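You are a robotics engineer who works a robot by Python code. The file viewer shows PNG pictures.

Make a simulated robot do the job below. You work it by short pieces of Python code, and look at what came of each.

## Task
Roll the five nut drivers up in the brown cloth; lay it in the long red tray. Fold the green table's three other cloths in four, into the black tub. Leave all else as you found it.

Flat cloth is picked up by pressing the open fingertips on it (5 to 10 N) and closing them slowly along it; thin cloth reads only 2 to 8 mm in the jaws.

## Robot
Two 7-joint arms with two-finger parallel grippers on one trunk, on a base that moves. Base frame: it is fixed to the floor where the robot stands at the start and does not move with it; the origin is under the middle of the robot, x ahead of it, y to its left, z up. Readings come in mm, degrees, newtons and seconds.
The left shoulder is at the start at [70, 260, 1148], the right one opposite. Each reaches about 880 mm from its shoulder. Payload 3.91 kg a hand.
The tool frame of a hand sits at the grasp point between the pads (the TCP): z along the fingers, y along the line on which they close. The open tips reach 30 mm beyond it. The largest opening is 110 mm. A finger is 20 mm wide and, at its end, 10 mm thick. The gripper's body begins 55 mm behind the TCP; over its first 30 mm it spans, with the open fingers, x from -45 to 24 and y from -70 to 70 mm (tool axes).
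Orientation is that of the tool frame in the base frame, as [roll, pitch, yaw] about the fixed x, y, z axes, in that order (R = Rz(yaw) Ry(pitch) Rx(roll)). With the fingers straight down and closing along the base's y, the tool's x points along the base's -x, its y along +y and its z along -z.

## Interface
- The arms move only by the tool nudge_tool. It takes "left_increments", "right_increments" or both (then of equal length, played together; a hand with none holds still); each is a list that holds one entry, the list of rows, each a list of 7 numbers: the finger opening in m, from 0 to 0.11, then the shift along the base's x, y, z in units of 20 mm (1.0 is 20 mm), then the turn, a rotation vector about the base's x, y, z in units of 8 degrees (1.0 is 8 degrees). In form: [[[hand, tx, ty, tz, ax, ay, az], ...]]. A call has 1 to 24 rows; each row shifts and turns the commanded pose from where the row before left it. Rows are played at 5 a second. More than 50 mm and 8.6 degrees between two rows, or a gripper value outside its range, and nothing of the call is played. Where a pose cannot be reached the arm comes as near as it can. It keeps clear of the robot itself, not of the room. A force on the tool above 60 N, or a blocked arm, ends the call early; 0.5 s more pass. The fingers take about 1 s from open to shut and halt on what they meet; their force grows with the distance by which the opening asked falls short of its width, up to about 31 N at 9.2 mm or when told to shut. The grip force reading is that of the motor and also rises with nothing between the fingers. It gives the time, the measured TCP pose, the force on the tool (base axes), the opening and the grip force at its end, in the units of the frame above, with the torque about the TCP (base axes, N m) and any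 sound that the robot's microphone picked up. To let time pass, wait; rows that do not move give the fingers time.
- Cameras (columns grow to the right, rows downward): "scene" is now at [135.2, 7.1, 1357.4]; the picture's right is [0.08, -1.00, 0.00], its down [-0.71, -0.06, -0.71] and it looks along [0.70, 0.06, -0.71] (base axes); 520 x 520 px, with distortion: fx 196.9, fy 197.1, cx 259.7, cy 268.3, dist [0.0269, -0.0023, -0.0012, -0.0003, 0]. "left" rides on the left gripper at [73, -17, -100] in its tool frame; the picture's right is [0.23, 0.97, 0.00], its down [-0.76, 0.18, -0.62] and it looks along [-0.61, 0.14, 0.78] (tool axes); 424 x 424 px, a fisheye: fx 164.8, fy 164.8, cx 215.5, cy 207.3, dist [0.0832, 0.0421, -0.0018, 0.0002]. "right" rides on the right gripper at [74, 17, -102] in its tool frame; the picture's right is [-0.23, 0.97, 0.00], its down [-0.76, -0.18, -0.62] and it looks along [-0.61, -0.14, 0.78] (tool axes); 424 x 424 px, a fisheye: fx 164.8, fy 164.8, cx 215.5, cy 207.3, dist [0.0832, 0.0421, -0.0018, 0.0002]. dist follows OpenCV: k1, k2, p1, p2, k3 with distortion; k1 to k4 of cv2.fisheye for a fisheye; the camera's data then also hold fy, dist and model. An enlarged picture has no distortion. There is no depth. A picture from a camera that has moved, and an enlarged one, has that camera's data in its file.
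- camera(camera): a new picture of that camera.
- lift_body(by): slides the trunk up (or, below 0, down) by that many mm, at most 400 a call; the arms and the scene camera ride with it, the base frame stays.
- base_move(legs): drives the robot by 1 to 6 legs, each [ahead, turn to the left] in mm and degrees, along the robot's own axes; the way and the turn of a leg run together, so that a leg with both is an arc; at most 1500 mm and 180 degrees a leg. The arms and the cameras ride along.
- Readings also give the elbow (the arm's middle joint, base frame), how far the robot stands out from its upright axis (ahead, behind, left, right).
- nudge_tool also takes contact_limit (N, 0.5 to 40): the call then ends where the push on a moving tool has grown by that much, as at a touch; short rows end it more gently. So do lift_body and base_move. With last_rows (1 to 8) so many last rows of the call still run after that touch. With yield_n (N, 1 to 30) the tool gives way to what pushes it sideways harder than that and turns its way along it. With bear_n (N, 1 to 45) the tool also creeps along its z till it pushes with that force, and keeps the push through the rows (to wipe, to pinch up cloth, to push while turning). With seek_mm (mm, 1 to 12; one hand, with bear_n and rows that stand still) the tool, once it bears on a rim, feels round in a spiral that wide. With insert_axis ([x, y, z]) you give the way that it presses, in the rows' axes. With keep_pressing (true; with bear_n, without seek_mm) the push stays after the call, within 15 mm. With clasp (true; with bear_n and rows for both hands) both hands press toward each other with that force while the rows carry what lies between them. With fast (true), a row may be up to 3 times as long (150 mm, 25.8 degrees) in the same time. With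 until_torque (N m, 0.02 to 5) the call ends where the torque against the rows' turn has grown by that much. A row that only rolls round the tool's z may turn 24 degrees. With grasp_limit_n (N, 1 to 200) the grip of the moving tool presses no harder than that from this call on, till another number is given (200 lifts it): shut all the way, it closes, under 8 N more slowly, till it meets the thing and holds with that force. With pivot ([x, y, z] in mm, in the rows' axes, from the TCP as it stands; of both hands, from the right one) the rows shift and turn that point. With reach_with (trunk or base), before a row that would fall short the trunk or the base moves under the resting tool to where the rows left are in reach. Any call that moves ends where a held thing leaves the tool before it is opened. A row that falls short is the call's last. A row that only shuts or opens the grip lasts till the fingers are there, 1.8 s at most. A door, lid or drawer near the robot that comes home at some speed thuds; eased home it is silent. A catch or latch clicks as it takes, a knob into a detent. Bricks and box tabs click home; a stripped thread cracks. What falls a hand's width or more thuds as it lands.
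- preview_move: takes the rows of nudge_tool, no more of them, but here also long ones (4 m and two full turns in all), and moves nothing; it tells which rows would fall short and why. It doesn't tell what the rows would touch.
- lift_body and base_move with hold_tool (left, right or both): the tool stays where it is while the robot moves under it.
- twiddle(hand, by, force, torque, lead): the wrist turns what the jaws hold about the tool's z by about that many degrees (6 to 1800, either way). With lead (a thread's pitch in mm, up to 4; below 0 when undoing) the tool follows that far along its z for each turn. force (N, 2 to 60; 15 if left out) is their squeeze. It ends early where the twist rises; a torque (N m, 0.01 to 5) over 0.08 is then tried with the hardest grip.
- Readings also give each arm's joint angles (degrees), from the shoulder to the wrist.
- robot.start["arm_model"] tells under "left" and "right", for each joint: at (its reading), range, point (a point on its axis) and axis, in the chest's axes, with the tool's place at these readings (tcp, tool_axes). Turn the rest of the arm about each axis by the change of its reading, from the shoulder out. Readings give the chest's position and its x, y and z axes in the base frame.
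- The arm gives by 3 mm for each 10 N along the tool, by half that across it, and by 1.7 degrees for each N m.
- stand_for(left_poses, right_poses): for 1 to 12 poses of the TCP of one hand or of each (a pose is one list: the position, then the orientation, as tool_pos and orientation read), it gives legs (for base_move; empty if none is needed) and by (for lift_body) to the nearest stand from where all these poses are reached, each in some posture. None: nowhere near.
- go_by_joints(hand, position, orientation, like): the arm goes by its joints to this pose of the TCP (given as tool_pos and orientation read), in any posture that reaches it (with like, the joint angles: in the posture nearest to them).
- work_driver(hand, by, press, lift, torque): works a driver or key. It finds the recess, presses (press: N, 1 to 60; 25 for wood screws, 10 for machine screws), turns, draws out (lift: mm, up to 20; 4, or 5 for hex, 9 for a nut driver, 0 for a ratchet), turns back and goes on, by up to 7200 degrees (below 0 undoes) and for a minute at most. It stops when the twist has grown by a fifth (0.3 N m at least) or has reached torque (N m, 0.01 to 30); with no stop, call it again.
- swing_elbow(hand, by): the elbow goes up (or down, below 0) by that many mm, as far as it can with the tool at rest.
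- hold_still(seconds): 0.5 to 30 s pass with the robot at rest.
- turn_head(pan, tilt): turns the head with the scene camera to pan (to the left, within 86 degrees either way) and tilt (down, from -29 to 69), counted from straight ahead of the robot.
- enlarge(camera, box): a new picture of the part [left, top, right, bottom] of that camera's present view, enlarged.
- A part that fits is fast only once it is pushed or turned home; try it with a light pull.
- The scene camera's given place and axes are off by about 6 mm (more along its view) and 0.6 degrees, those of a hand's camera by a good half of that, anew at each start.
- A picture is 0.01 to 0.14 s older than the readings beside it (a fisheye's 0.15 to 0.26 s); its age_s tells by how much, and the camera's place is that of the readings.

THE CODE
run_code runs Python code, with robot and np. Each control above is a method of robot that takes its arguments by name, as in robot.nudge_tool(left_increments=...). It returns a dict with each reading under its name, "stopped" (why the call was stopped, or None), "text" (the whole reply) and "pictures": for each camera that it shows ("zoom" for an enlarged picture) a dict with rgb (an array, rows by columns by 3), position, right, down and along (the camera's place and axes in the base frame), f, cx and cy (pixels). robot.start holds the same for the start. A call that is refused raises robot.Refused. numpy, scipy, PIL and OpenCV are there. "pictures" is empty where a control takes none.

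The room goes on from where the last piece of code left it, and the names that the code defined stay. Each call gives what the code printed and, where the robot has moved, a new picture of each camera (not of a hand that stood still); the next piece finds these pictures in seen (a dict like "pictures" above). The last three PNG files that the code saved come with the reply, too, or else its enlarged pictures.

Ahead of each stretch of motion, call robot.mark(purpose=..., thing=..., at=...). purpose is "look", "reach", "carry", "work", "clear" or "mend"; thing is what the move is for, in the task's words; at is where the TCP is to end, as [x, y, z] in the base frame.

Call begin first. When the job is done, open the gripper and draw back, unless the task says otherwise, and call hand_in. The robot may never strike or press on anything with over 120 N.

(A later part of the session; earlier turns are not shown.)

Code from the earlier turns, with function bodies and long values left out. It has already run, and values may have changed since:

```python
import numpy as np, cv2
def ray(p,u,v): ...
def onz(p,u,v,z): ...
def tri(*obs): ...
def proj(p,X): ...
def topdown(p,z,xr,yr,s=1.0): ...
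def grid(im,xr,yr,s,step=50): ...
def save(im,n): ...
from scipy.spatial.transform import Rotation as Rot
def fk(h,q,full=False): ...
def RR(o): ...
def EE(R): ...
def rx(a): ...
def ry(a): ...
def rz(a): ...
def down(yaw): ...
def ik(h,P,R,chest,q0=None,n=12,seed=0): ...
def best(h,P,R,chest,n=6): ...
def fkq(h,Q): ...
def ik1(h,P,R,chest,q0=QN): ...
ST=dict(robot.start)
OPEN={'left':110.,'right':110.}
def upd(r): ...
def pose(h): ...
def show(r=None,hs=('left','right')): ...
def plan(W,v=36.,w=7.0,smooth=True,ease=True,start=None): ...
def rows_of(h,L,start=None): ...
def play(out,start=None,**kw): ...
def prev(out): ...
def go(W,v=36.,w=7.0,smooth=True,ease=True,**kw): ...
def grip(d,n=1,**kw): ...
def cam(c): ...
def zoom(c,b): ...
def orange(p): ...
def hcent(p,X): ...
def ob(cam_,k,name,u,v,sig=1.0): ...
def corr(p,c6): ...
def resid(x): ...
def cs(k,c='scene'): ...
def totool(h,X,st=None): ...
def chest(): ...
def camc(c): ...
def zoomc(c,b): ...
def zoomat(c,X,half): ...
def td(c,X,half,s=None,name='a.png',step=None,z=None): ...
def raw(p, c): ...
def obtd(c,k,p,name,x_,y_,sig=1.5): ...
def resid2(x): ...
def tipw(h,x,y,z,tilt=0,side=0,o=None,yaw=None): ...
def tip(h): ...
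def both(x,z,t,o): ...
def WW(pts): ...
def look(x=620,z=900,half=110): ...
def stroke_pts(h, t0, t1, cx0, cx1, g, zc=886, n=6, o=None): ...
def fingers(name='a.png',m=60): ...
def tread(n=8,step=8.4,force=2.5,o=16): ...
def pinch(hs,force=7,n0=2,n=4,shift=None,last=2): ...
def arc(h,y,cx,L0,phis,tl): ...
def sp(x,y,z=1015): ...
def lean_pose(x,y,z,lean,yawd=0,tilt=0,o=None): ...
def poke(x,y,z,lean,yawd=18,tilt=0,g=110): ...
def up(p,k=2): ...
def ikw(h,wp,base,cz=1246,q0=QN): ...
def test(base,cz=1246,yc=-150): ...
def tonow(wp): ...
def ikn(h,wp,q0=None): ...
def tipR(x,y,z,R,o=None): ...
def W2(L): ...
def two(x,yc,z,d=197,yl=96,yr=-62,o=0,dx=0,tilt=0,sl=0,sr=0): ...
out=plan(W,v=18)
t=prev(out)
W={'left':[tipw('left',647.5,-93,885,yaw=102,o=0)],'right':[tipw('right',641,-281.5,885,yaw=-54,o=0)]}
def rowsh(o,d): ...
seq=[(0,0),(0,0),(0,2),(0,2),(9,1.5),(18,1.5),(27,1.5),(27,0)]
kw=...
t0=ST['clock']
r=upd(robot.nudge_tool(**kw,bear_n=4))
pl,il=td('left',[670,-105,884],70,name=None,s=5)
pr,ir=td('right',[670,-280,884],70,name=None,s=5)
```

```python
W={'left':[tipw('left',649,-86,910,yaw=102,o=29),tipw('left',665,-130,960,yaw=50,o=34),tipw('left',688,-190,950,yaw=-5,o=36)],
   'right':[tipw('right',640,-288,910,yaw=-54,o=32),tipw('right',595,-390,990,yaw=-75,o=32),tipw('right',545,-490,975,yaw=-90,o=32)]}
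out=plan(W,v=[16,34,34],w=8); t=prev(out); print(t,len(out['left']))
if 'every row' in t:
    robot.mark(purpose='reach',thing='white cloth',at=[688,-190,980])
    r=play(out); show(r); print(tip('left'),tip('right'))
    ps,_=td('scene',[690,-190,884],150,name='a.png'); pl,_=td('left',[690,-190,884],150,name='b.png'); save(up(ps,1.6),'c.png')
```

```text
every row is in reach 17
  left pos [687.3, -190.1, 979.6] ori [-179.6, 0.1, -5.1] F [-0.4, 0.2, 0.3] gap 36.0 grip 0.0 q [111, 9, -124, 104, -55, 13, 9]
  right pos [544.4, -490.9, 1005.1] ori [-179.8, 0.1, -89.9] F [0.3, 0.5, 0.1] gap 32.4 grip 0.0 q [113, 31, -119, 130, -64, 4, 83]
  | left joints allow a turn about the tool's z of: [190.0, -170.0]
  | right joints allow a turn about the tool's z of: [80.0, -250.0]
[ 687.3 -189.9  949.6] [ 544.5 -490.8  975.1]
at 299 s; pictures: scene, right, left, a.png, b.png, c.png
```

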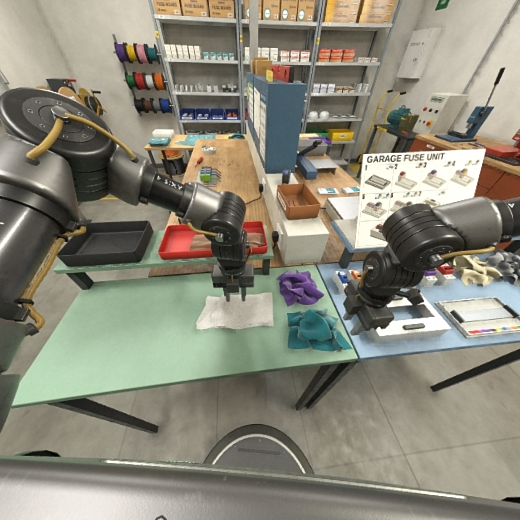

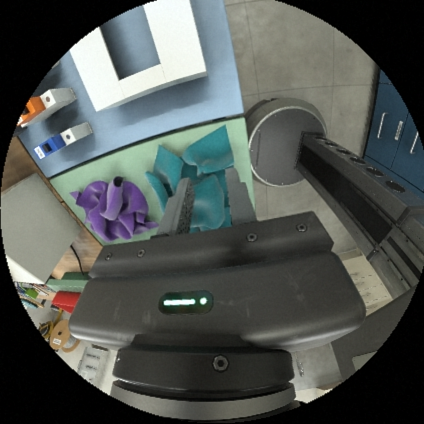

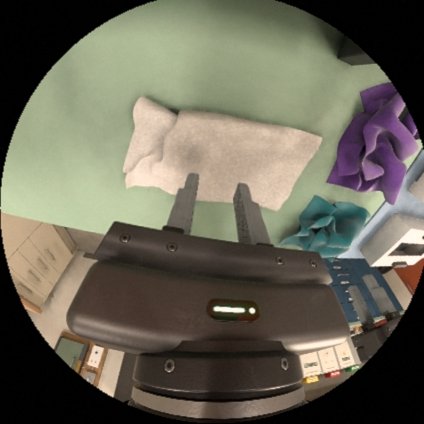

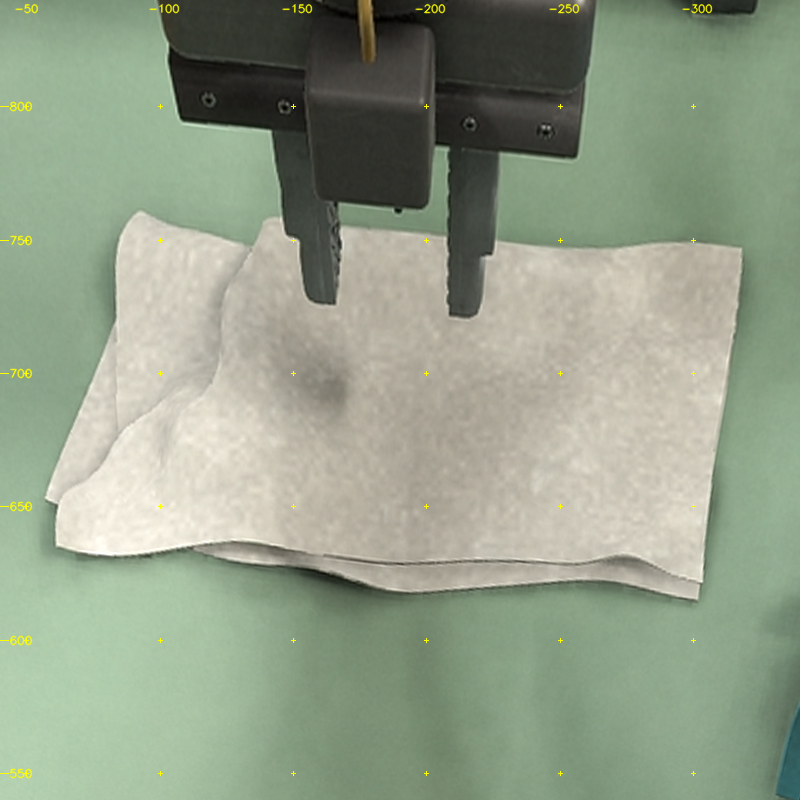

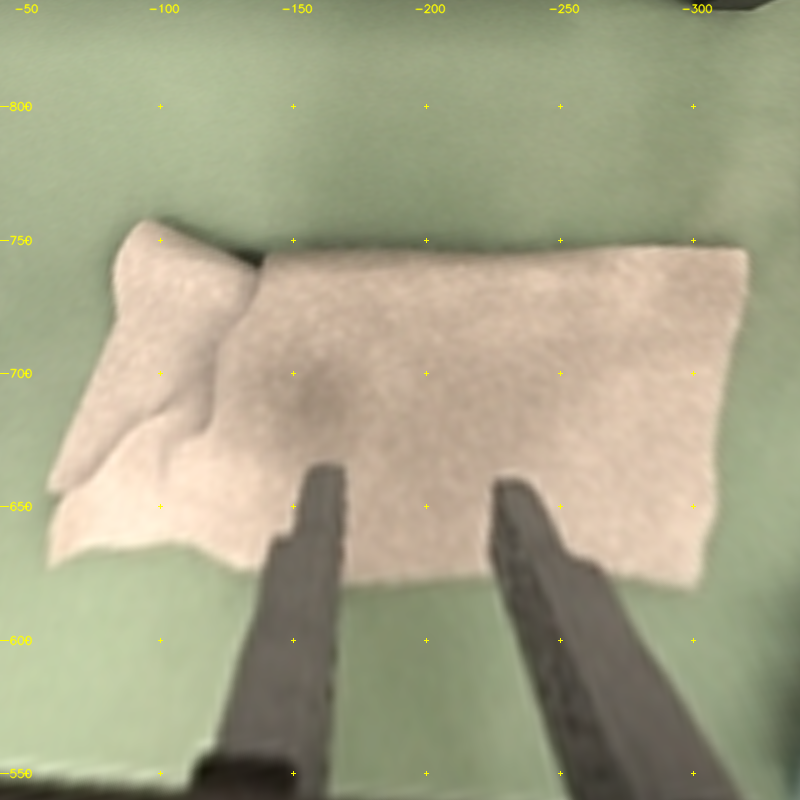

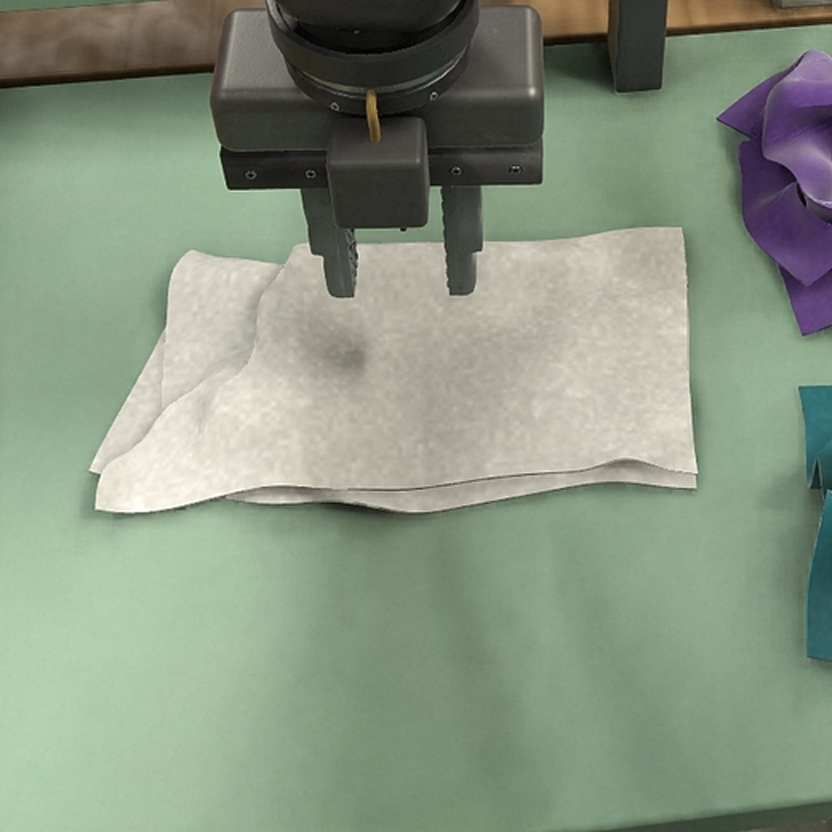

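```python
r=go({'left':[tipw('left',683,-190,900,yaw=-8,o=36),tipw('left',683,-190,883.8,yaw=-8,o=36)]},v=[28,14]); show(r,('left',)); print(tip('left'))
r=pinch(['left'],force=8,n0=2,n=6,shift={'left':[9,-1.2,0]}); show(r,('left',)); print(tip('left'))
ps,_=td('scene',[690,-190,884],150,name='a.png'); save(up(zoomc('left',[120,70,320,270]),2),'b.png')
```

```text
left pos [682.9, -190.6, 914.0] ori [179.9, 0.1, -8.0] F [-0.3, -0.2, 0.3] gap 36.0 grip 0.1 q [103, 8, -127, 102, -52, 6, 5]
  | left joints allow a turn about the tool's z of: [180.0, -170.0]
[ 682.8 -190.6  884. ]
  left pos [691.4, -192.0, 912.5] ori [179.6, -0.3, -8.2] F [-1.4, -0.7, 6.7] gap 2.2 grip 23.6 q [103, 8, -127, 100, -52, 6, 3]
  | left joints allow a turn about the tool's z of: [180.0, -180.0]
[ 691.5 -192.2  882.5]
at 303 s; pictures: scene, left, a.png, b.png
```

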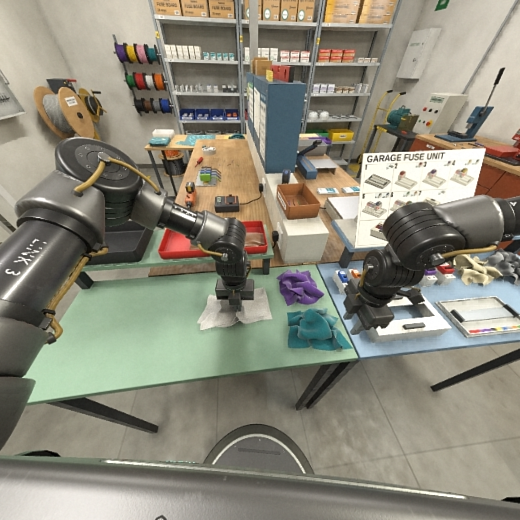

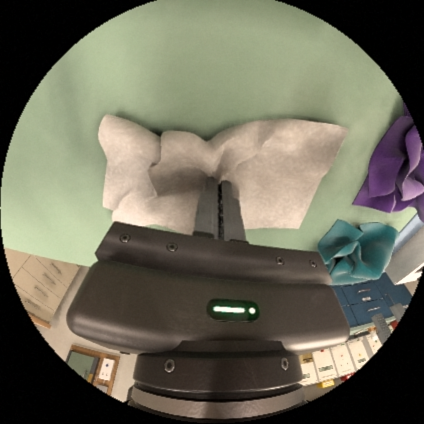

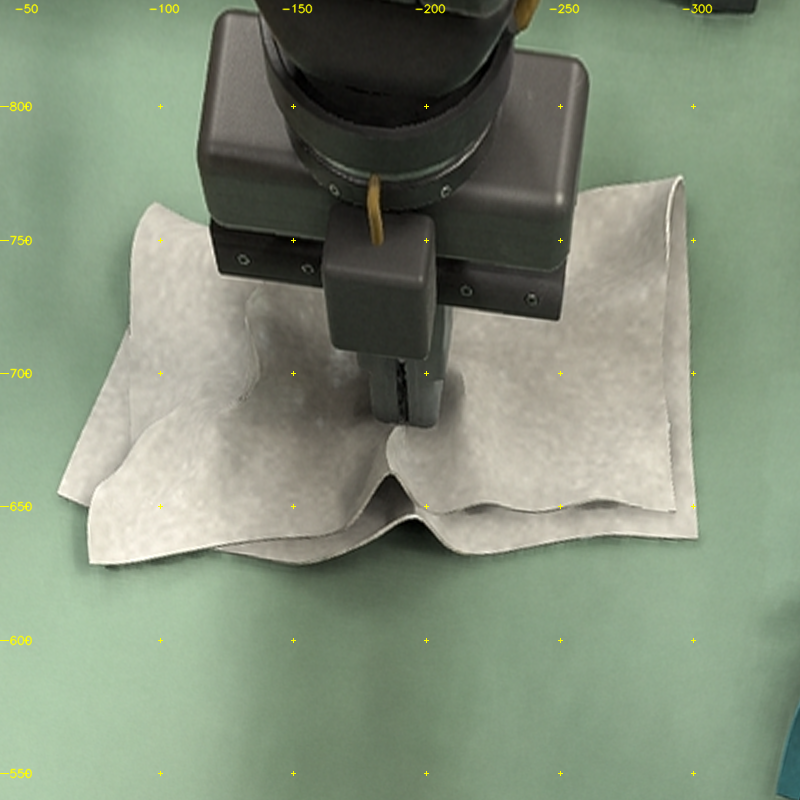

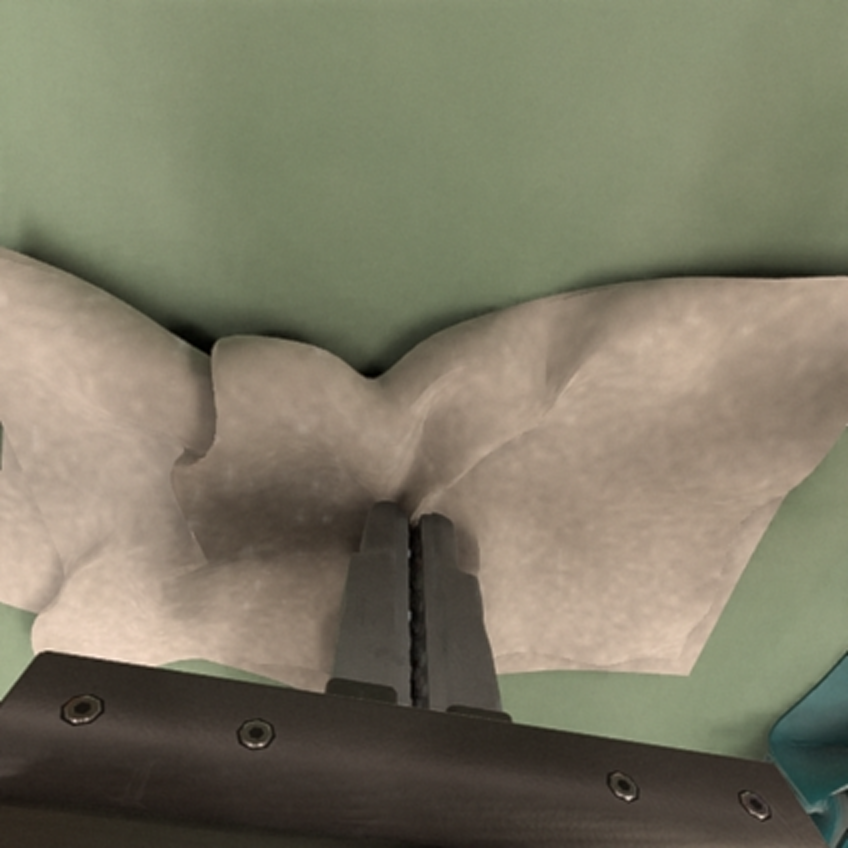

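```python
robot.mark(purpose='work',thing='white cloth',at=[691,-192,950])
r=go({'left':[tipw('left',691.5,-192,918,yaw=-8,o=0)]},v=14); show(r,('left',)); print(tip('left'))
ps=zoomat('scene',[690,-190,895],135); save(up(ps,1.7),'a.png'); save(up(zoomc('left',[120,70,320,270]),2),'b.png'); save(up(zoomat('right',[690,-190,895],110),1.6),'c.png')
```

```text
left pos [692.3, -192.3, 944.4] ori [-179.8, 0.3, -8.1] F [-0.5, -0.2, 0.1] gap 2.2 grip 23.8 q [106, 8, -125, 101, -54, 10, 4]
  | left joints allow a turn about the tool's z of: [180.0, -170.0]
[ 692.2 -192.2  914.4]
at 304 s; pictures: scene, left, a.png, b.png, c.png
```

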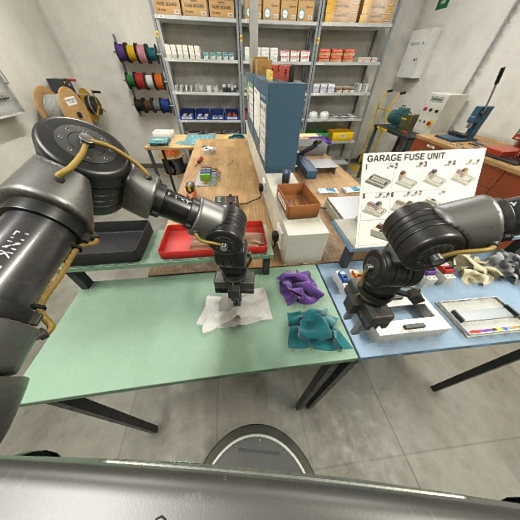

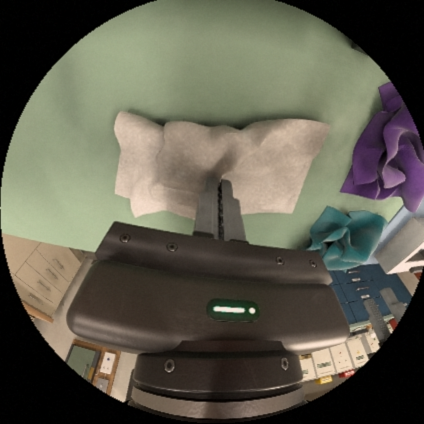

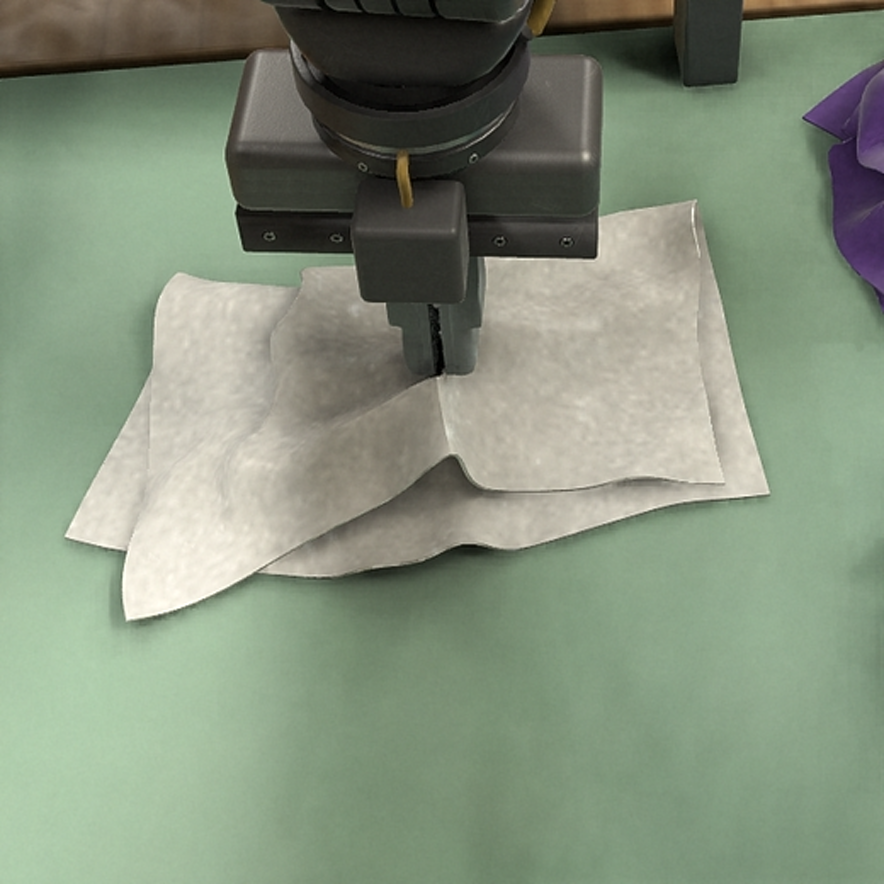

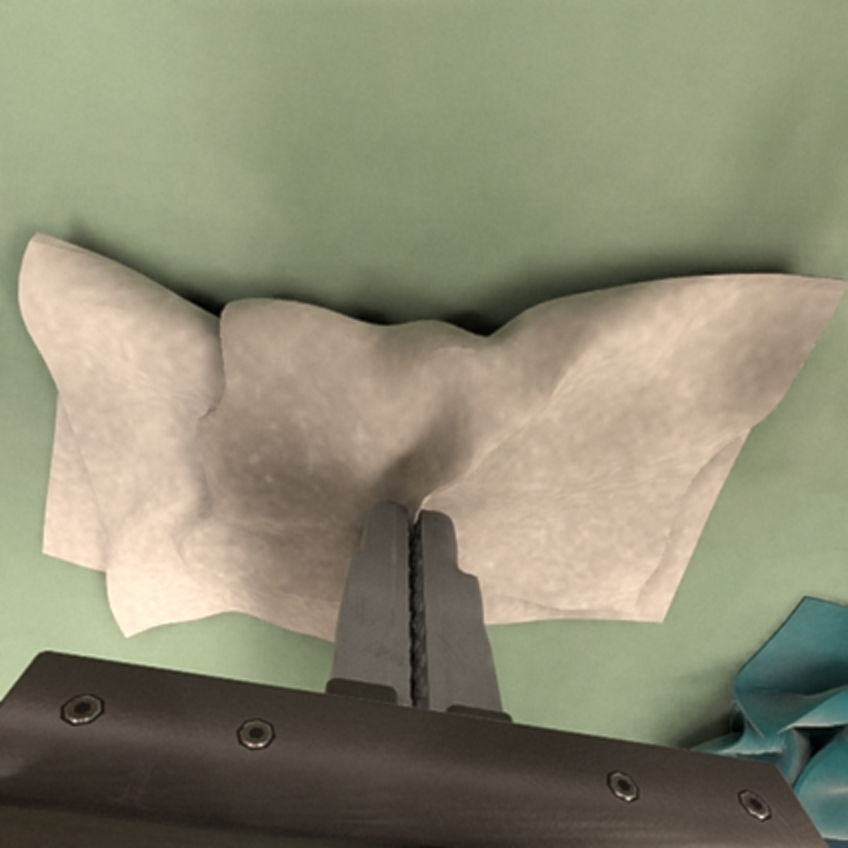

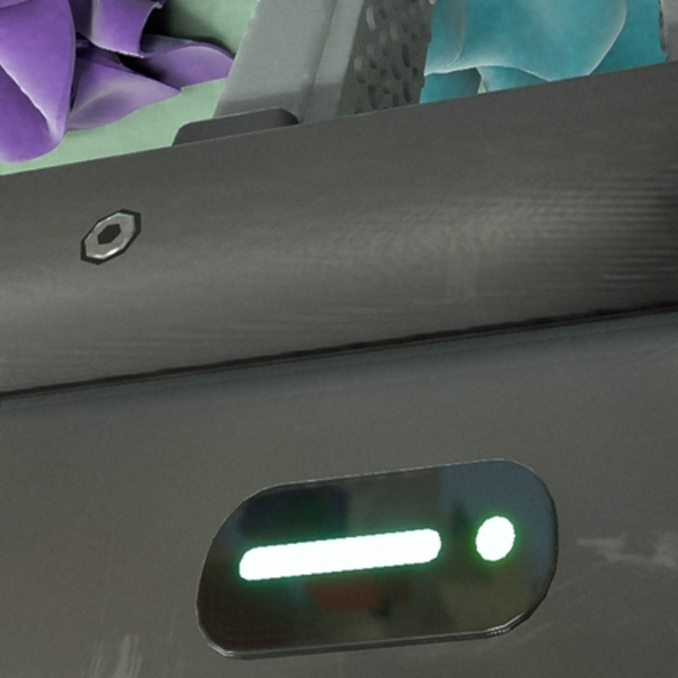

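```python
robot.mark(purpose='mend',thing='white cloth',at=[688,-192,914])
r=go({'left':[tipw('left',691.5,-192,884.5,yaw=-8,o=0)]},v=16)
seq=[(0,0),(10,-1.6),(20,-1.6),(30,-1.6),(40,-1.6),(40,0)]
r=upd(robot.nudge_tool(left_increments=[[rowsh(o,[s,0,0]) for o,s in seq]],bear_n=4)); OPEN['left']=40; show(r,('left',)); print(tip('left'))
ps,_=td('scene',[690,-190,884],150,name='a.png'); save(up(zoomc('left',[90,60,350,320]),2),'b.png')
```

```text
left pos [684.9, -191.4, 912.6] ori [-180.0, -0.2, -7.8] F [0.1, 0.0, 2.1] gap 39.8 grip 0.1 q [103, 8, -126, 101, -53, 6, 4]
  | left joints allow a turn about the tool's z of: [180.0, -170.0]
[ 685.  -191.4  882.6]
at 306 s; pictures: scene, left, a.png, b.png
```

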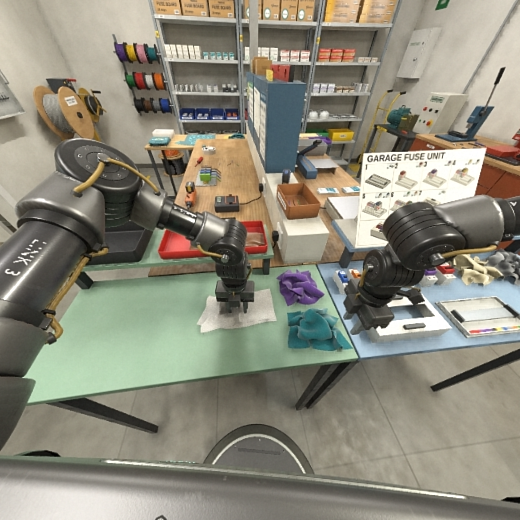

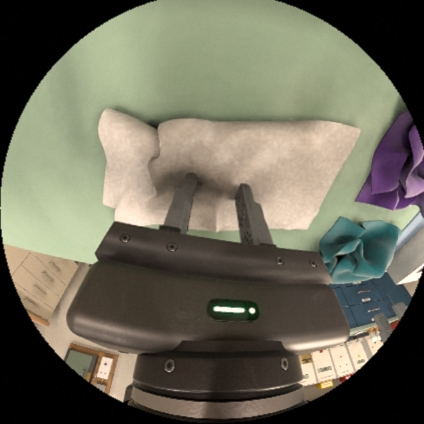

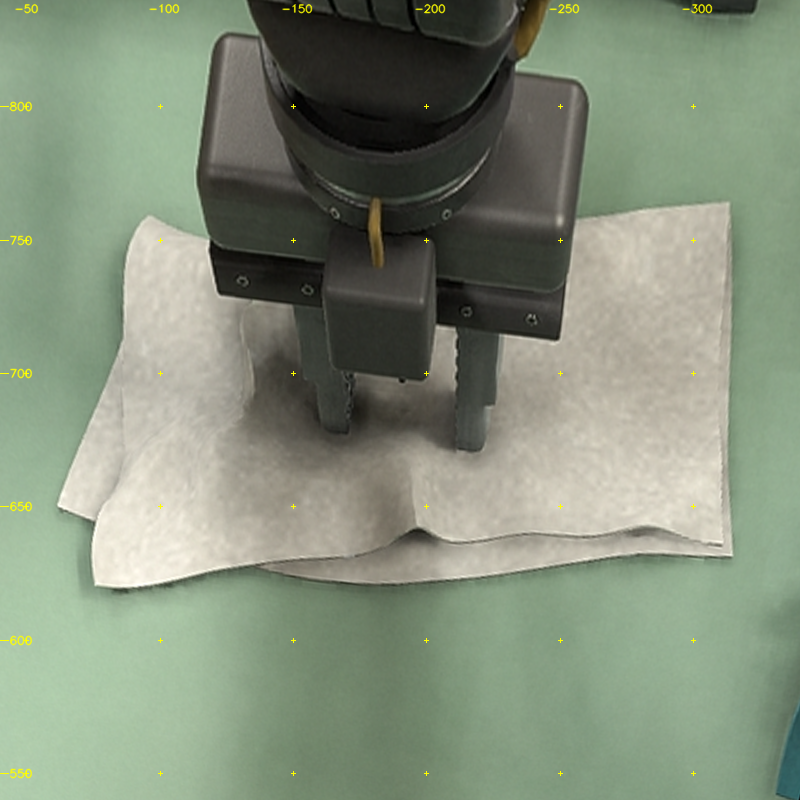

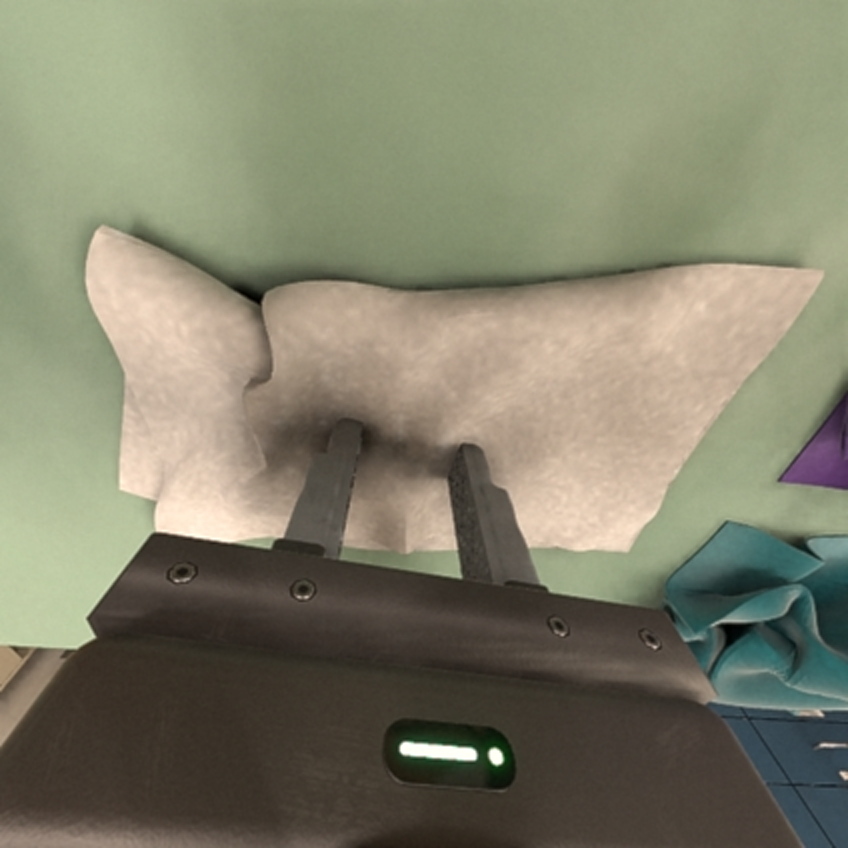

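```python
W={'left':[tipw('left',686,-191,905,yaw=-8,o=40),tipw('left',722,-133,915,yaw=-8,tilt=-8,o=36),tipw('left',725,-131,886,yaw=-8,tilt=-8,o=36)]}
out=plan(W,v=[16,26,14]); t=prev(out); print(t)
if 'every row' in t:
    r=play(out); show(r,('left',)); print(tip('left'))
    z0=zoomc('left',[120,90,320,290])
    seq=[(36,0),(36,0),(43,2),(50,2),(57,2),(62,2),(62,0)]
    r=upd(robot.nudge_tool(left_increments=[[rowsh(o,[0,s,0]) for o,s in seq]],bear_n=4)); OPEN['left']=62; show(r,('left',)); print(tip('left'))
    ps,_=td('scene',[690,-190,884],150,name='a.png'); save(np.hstack([up(z0,1.7),up(zoomc('left',[120,90,320,290]),1.7)]),'b.png')
```

```text
every row is in reach
  left pos [720.7, -130.3, 915.7] ori [-179.1, -7.7, -8.2] F [-0.4, 0.2, 1.2] gap 35.8 grip 0.1 q [101, 18, -123, 105, -59, -5, -2]
  | left joints allow a turn about the tool's z of: [170.0, -180.0]
[ 724.7 -130.4  886. ]
  left pos [721.1, -123.1, 913.9] ori [-179.1, -7.8, -8.2] F [-0.4, -1.0, 2.8] gap 61.7 grip 0.1 q [101, 19, -123, 106, -59, -5, -2]
  | left joints allow a turn about the tool's z of: [170.0, -180.0]
[ 725.2 -123.2  884.2]
at 311 s; pictures: scene, left, a.png, b.png
```

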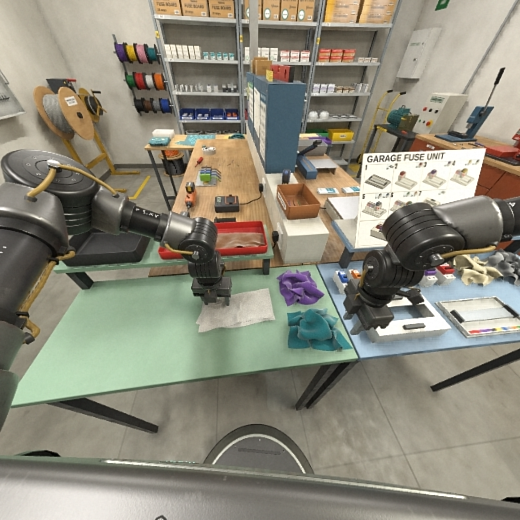

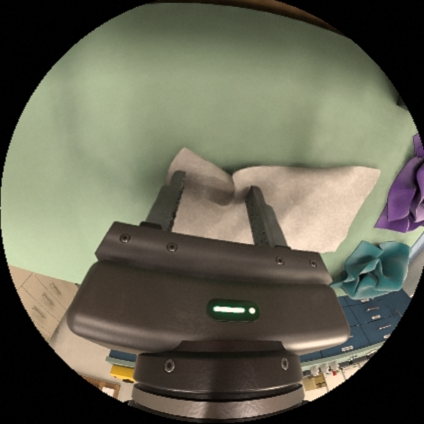

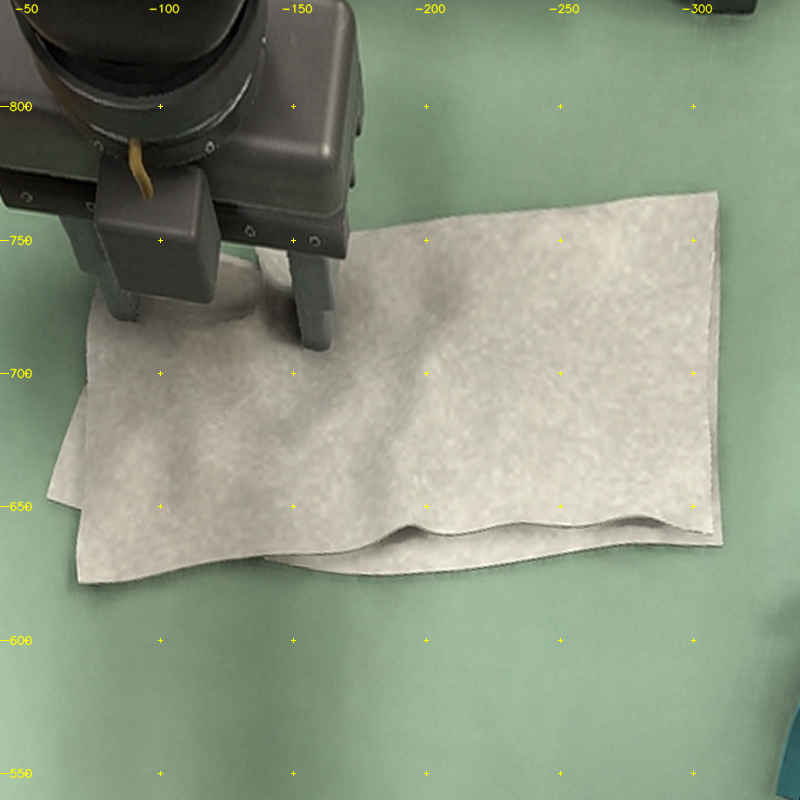

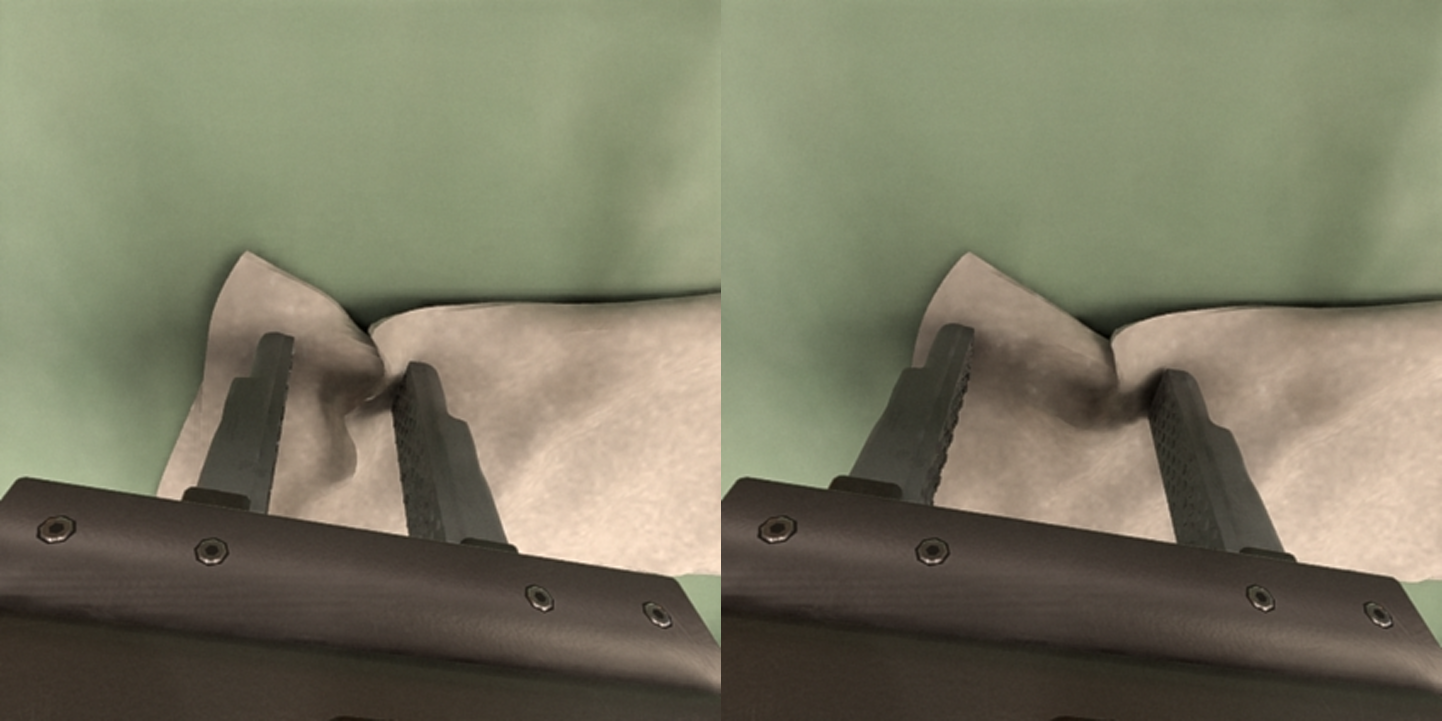

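```python
def edgepose(E,az,o,th,h='left',yawoff=-90,dz=0):
    """E: inner pad edge point; az: azimuth from outer to inner finger; th: tilt (inner finger higher)"""
    Rz_=rz(az); Rt=Rz_@ry(-th); c=Rt@np.array([1.,0,0]); R=Rt@down(yawoff)
    T=np.array(E,float)-o/2*c+[0,0,dz]; return (T-30*R[:,2],R,o)
E=np.array([701.5,-278.5,882.6])
W={'left':[tipw('left',723,-126,905,yaw=-8,tilt=-6,o=56),edgepose(E+[4,15,0],90,40,2,dz=35),edgepose(E,90,36,2.9,dz=4)]}
print(Rot.from_matrix(W['left'][-1][1]).as_euler('xyz',degrees=True))
out=plan(W,v=[16,34,16]); t=prev(out); print(t)
if 'every row' in t:
    robot.mark(purpose='reach',thing='white cloth',at=[701,-298,915])
    r=play(out); show(r,('left',)); print(tip('left'))
    td('left',[701,-295,882],50,name='a.png',step=10); td('scene',[690,-190,884],150,name='b.png')
```

```text
[-177.1    0.     0. ]
every row is in reach
  left pos [701.4, -298.1, 914.5] ori [-177.0, 0.0, 0.1] F [-0.7, 0.1, 0.2] gap 36.5 grip 0.1 q [97, -7, -119, 75, -65, 14, 5]
  | left joints allow a turn about the tool's z of: [190.0, -170.0]
[ 701.4 -296.5  884.5]
at 313 s; pictures: scene, left, a.png, b.png
```

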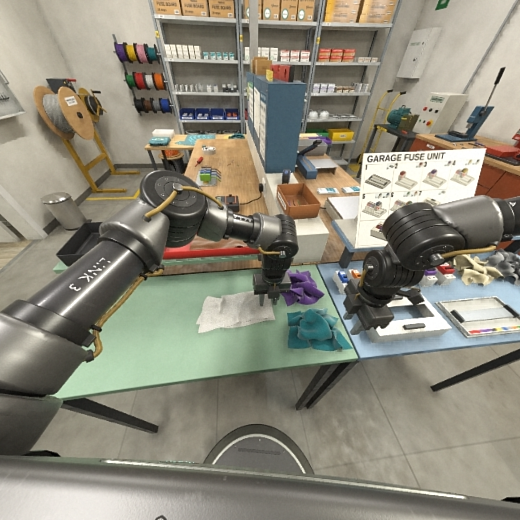

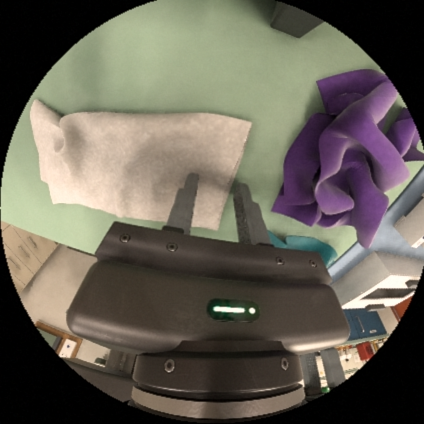

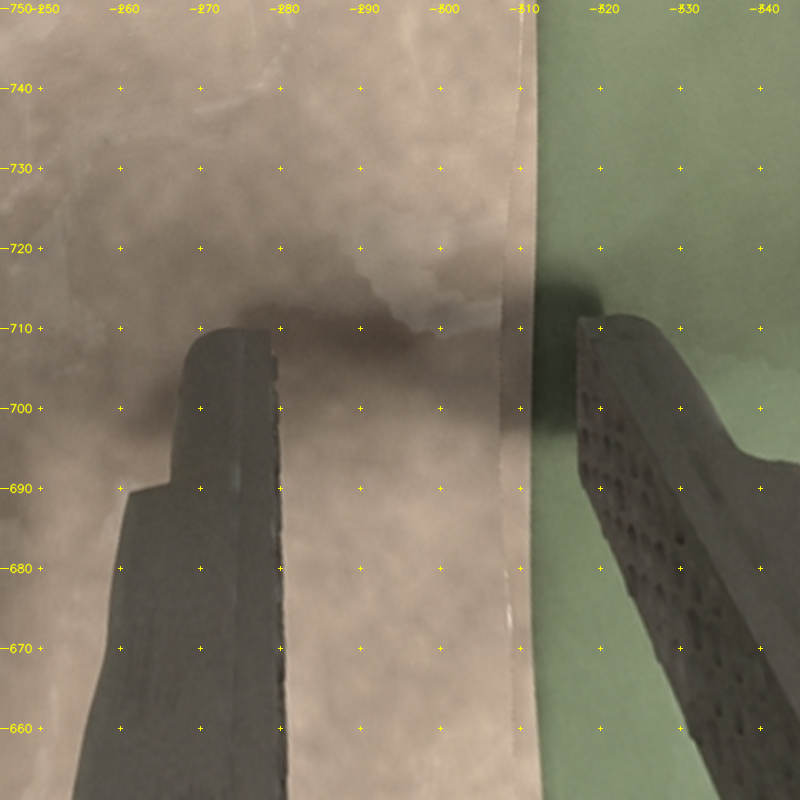

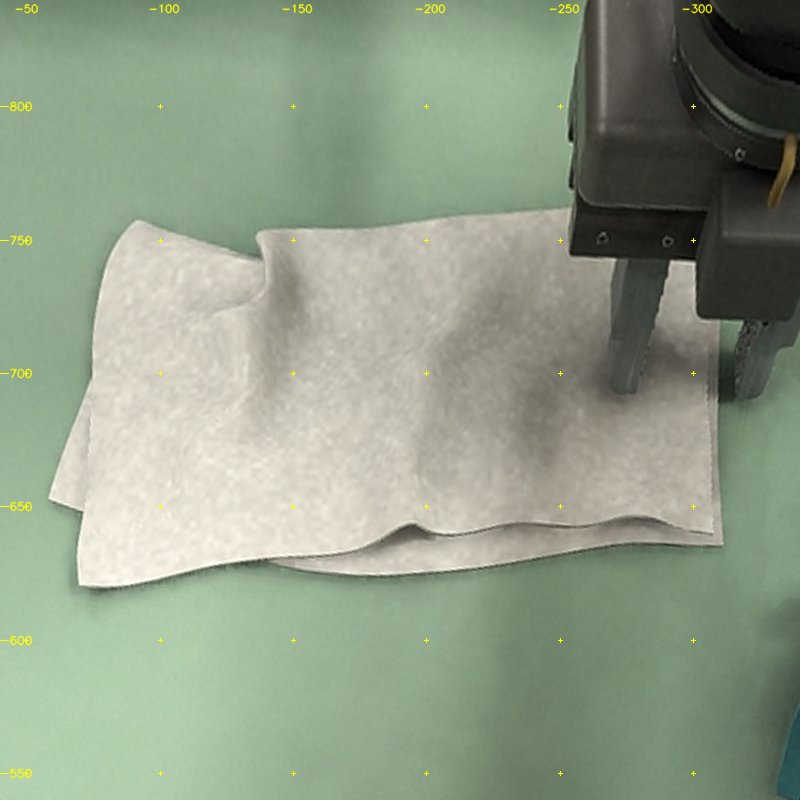

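```python
def sweep(h,az,yawoff=-90,force=5,n0=3,os_=None,ths=None,step=1.7):
    p,R=pose(h); o0=ST[h+'_finger_gap']; T=tip(h)
    u=rz(az)@np.array([1.,0,0]); c=R[:,1]*np.sign(R[:,1]@u); th0=np.degrees(np.arcsin(c[2])); E=T+o0/2*c
    if os_ is None:
        n=int(round(o0/5.3)); os_=[o0*(1-(i+1)/n) for i in range(n)]
    L=[(p,R,OPEN[h])]*n0
    for o in os_:
        th=max(th0,np.degrees(np.arcsin(step/max(o,19)))); P,Rk,_=edgepose(E,az,max(o,3),th,yawoff=yawoff); L.append((P,Rk,o))
    L+= [L[-1]]*2
    return play({h:L},bear_n=force)
t0=ST['clock']; r=sweep('left',90); show(r,('left',)); print(tip('left'),ST['clock']-t0)
save(up(zoomc('left',[150,100,290,240]),2),'a.png'); save(up(zoomat('scene',[701,-270,890],75),1.6),'b.png')
```

```text
left pos [701.6, -281.8, 912.3] ori [-174.8, -0.2, 0.1] F [-0.7, -0.1, 5.6] gap 2.9 grip 31.2 q [97, -6, -119, 77, -66, 13, 5]
  | left joints allow a turn about the tool's z of: [190.0, -170.0]
[ 701.7 -279.1  882.4] 2.599999999999966
at 316 s; pictures: scene, left, a.png, b.png
```

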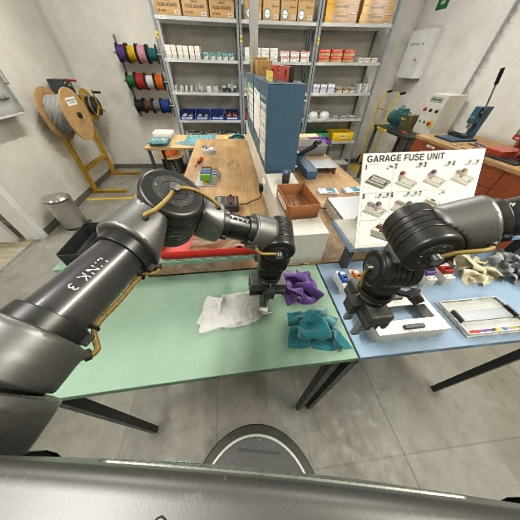

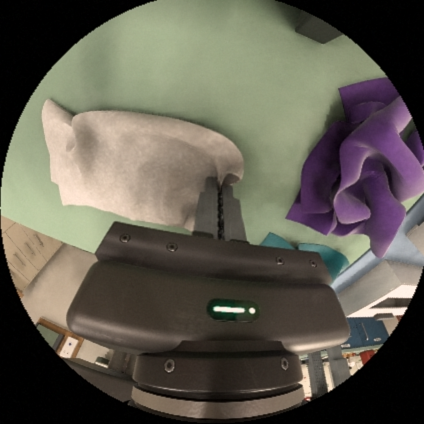

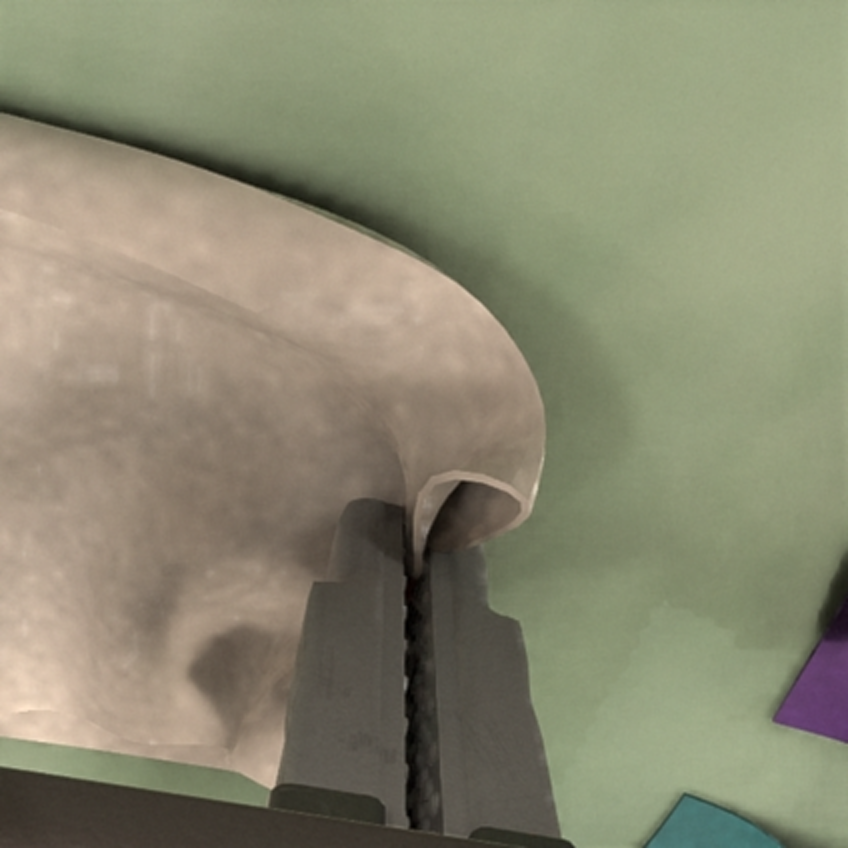

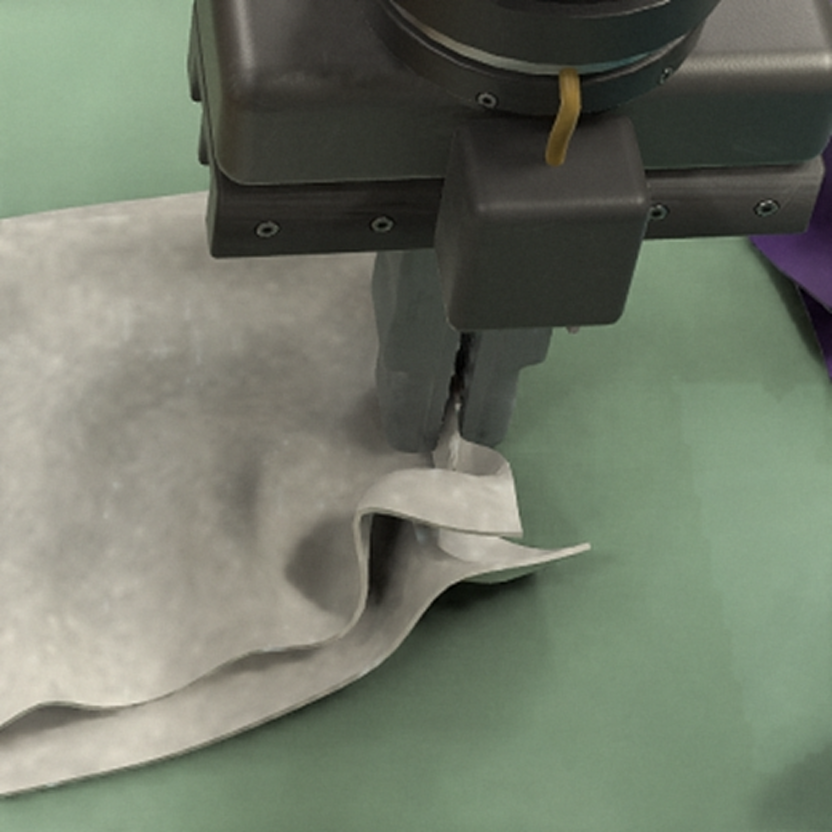

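```python
W={'left':[tipw('left',701,-272,910,yaw=0,side=-4,o=0),tipw('left',700,-190,1040,yaw=0,o=0),tipw('left',700,-90,1135,yaw=0,o=0)]}
out=plan(W,v=[16,30,30]); t=prev(out); print(t)
if 'every row' in t:
    robot.mark(purpose='carry',thing='white cloth',at=[700,-90,1165])
    r=play(out); show(r,('left',)); print(tip('left'))
    ps=zoomc('scene',[160,230,280,350]); save(up(ps,1.7),'a.png'); save(up(zoomc('left',[130,90,310,270]),2),'b.png')
```

```text
every row is in reach
  left pos [699.3, -89.2, 1163.8] ori [-179.9, 0.0, -0.2] F [-0.4, -0.1, 0.1] gap 2.6 grip 31.6 q [131, 26, -117, 109, -70, 32, 1]
  | left joints allow a turn about the tool's z of: [180.0, -170.0]
[ 699.3  -89.1 1133.8]
at 319 s; pictures: scene, left, a.png, b.png
```

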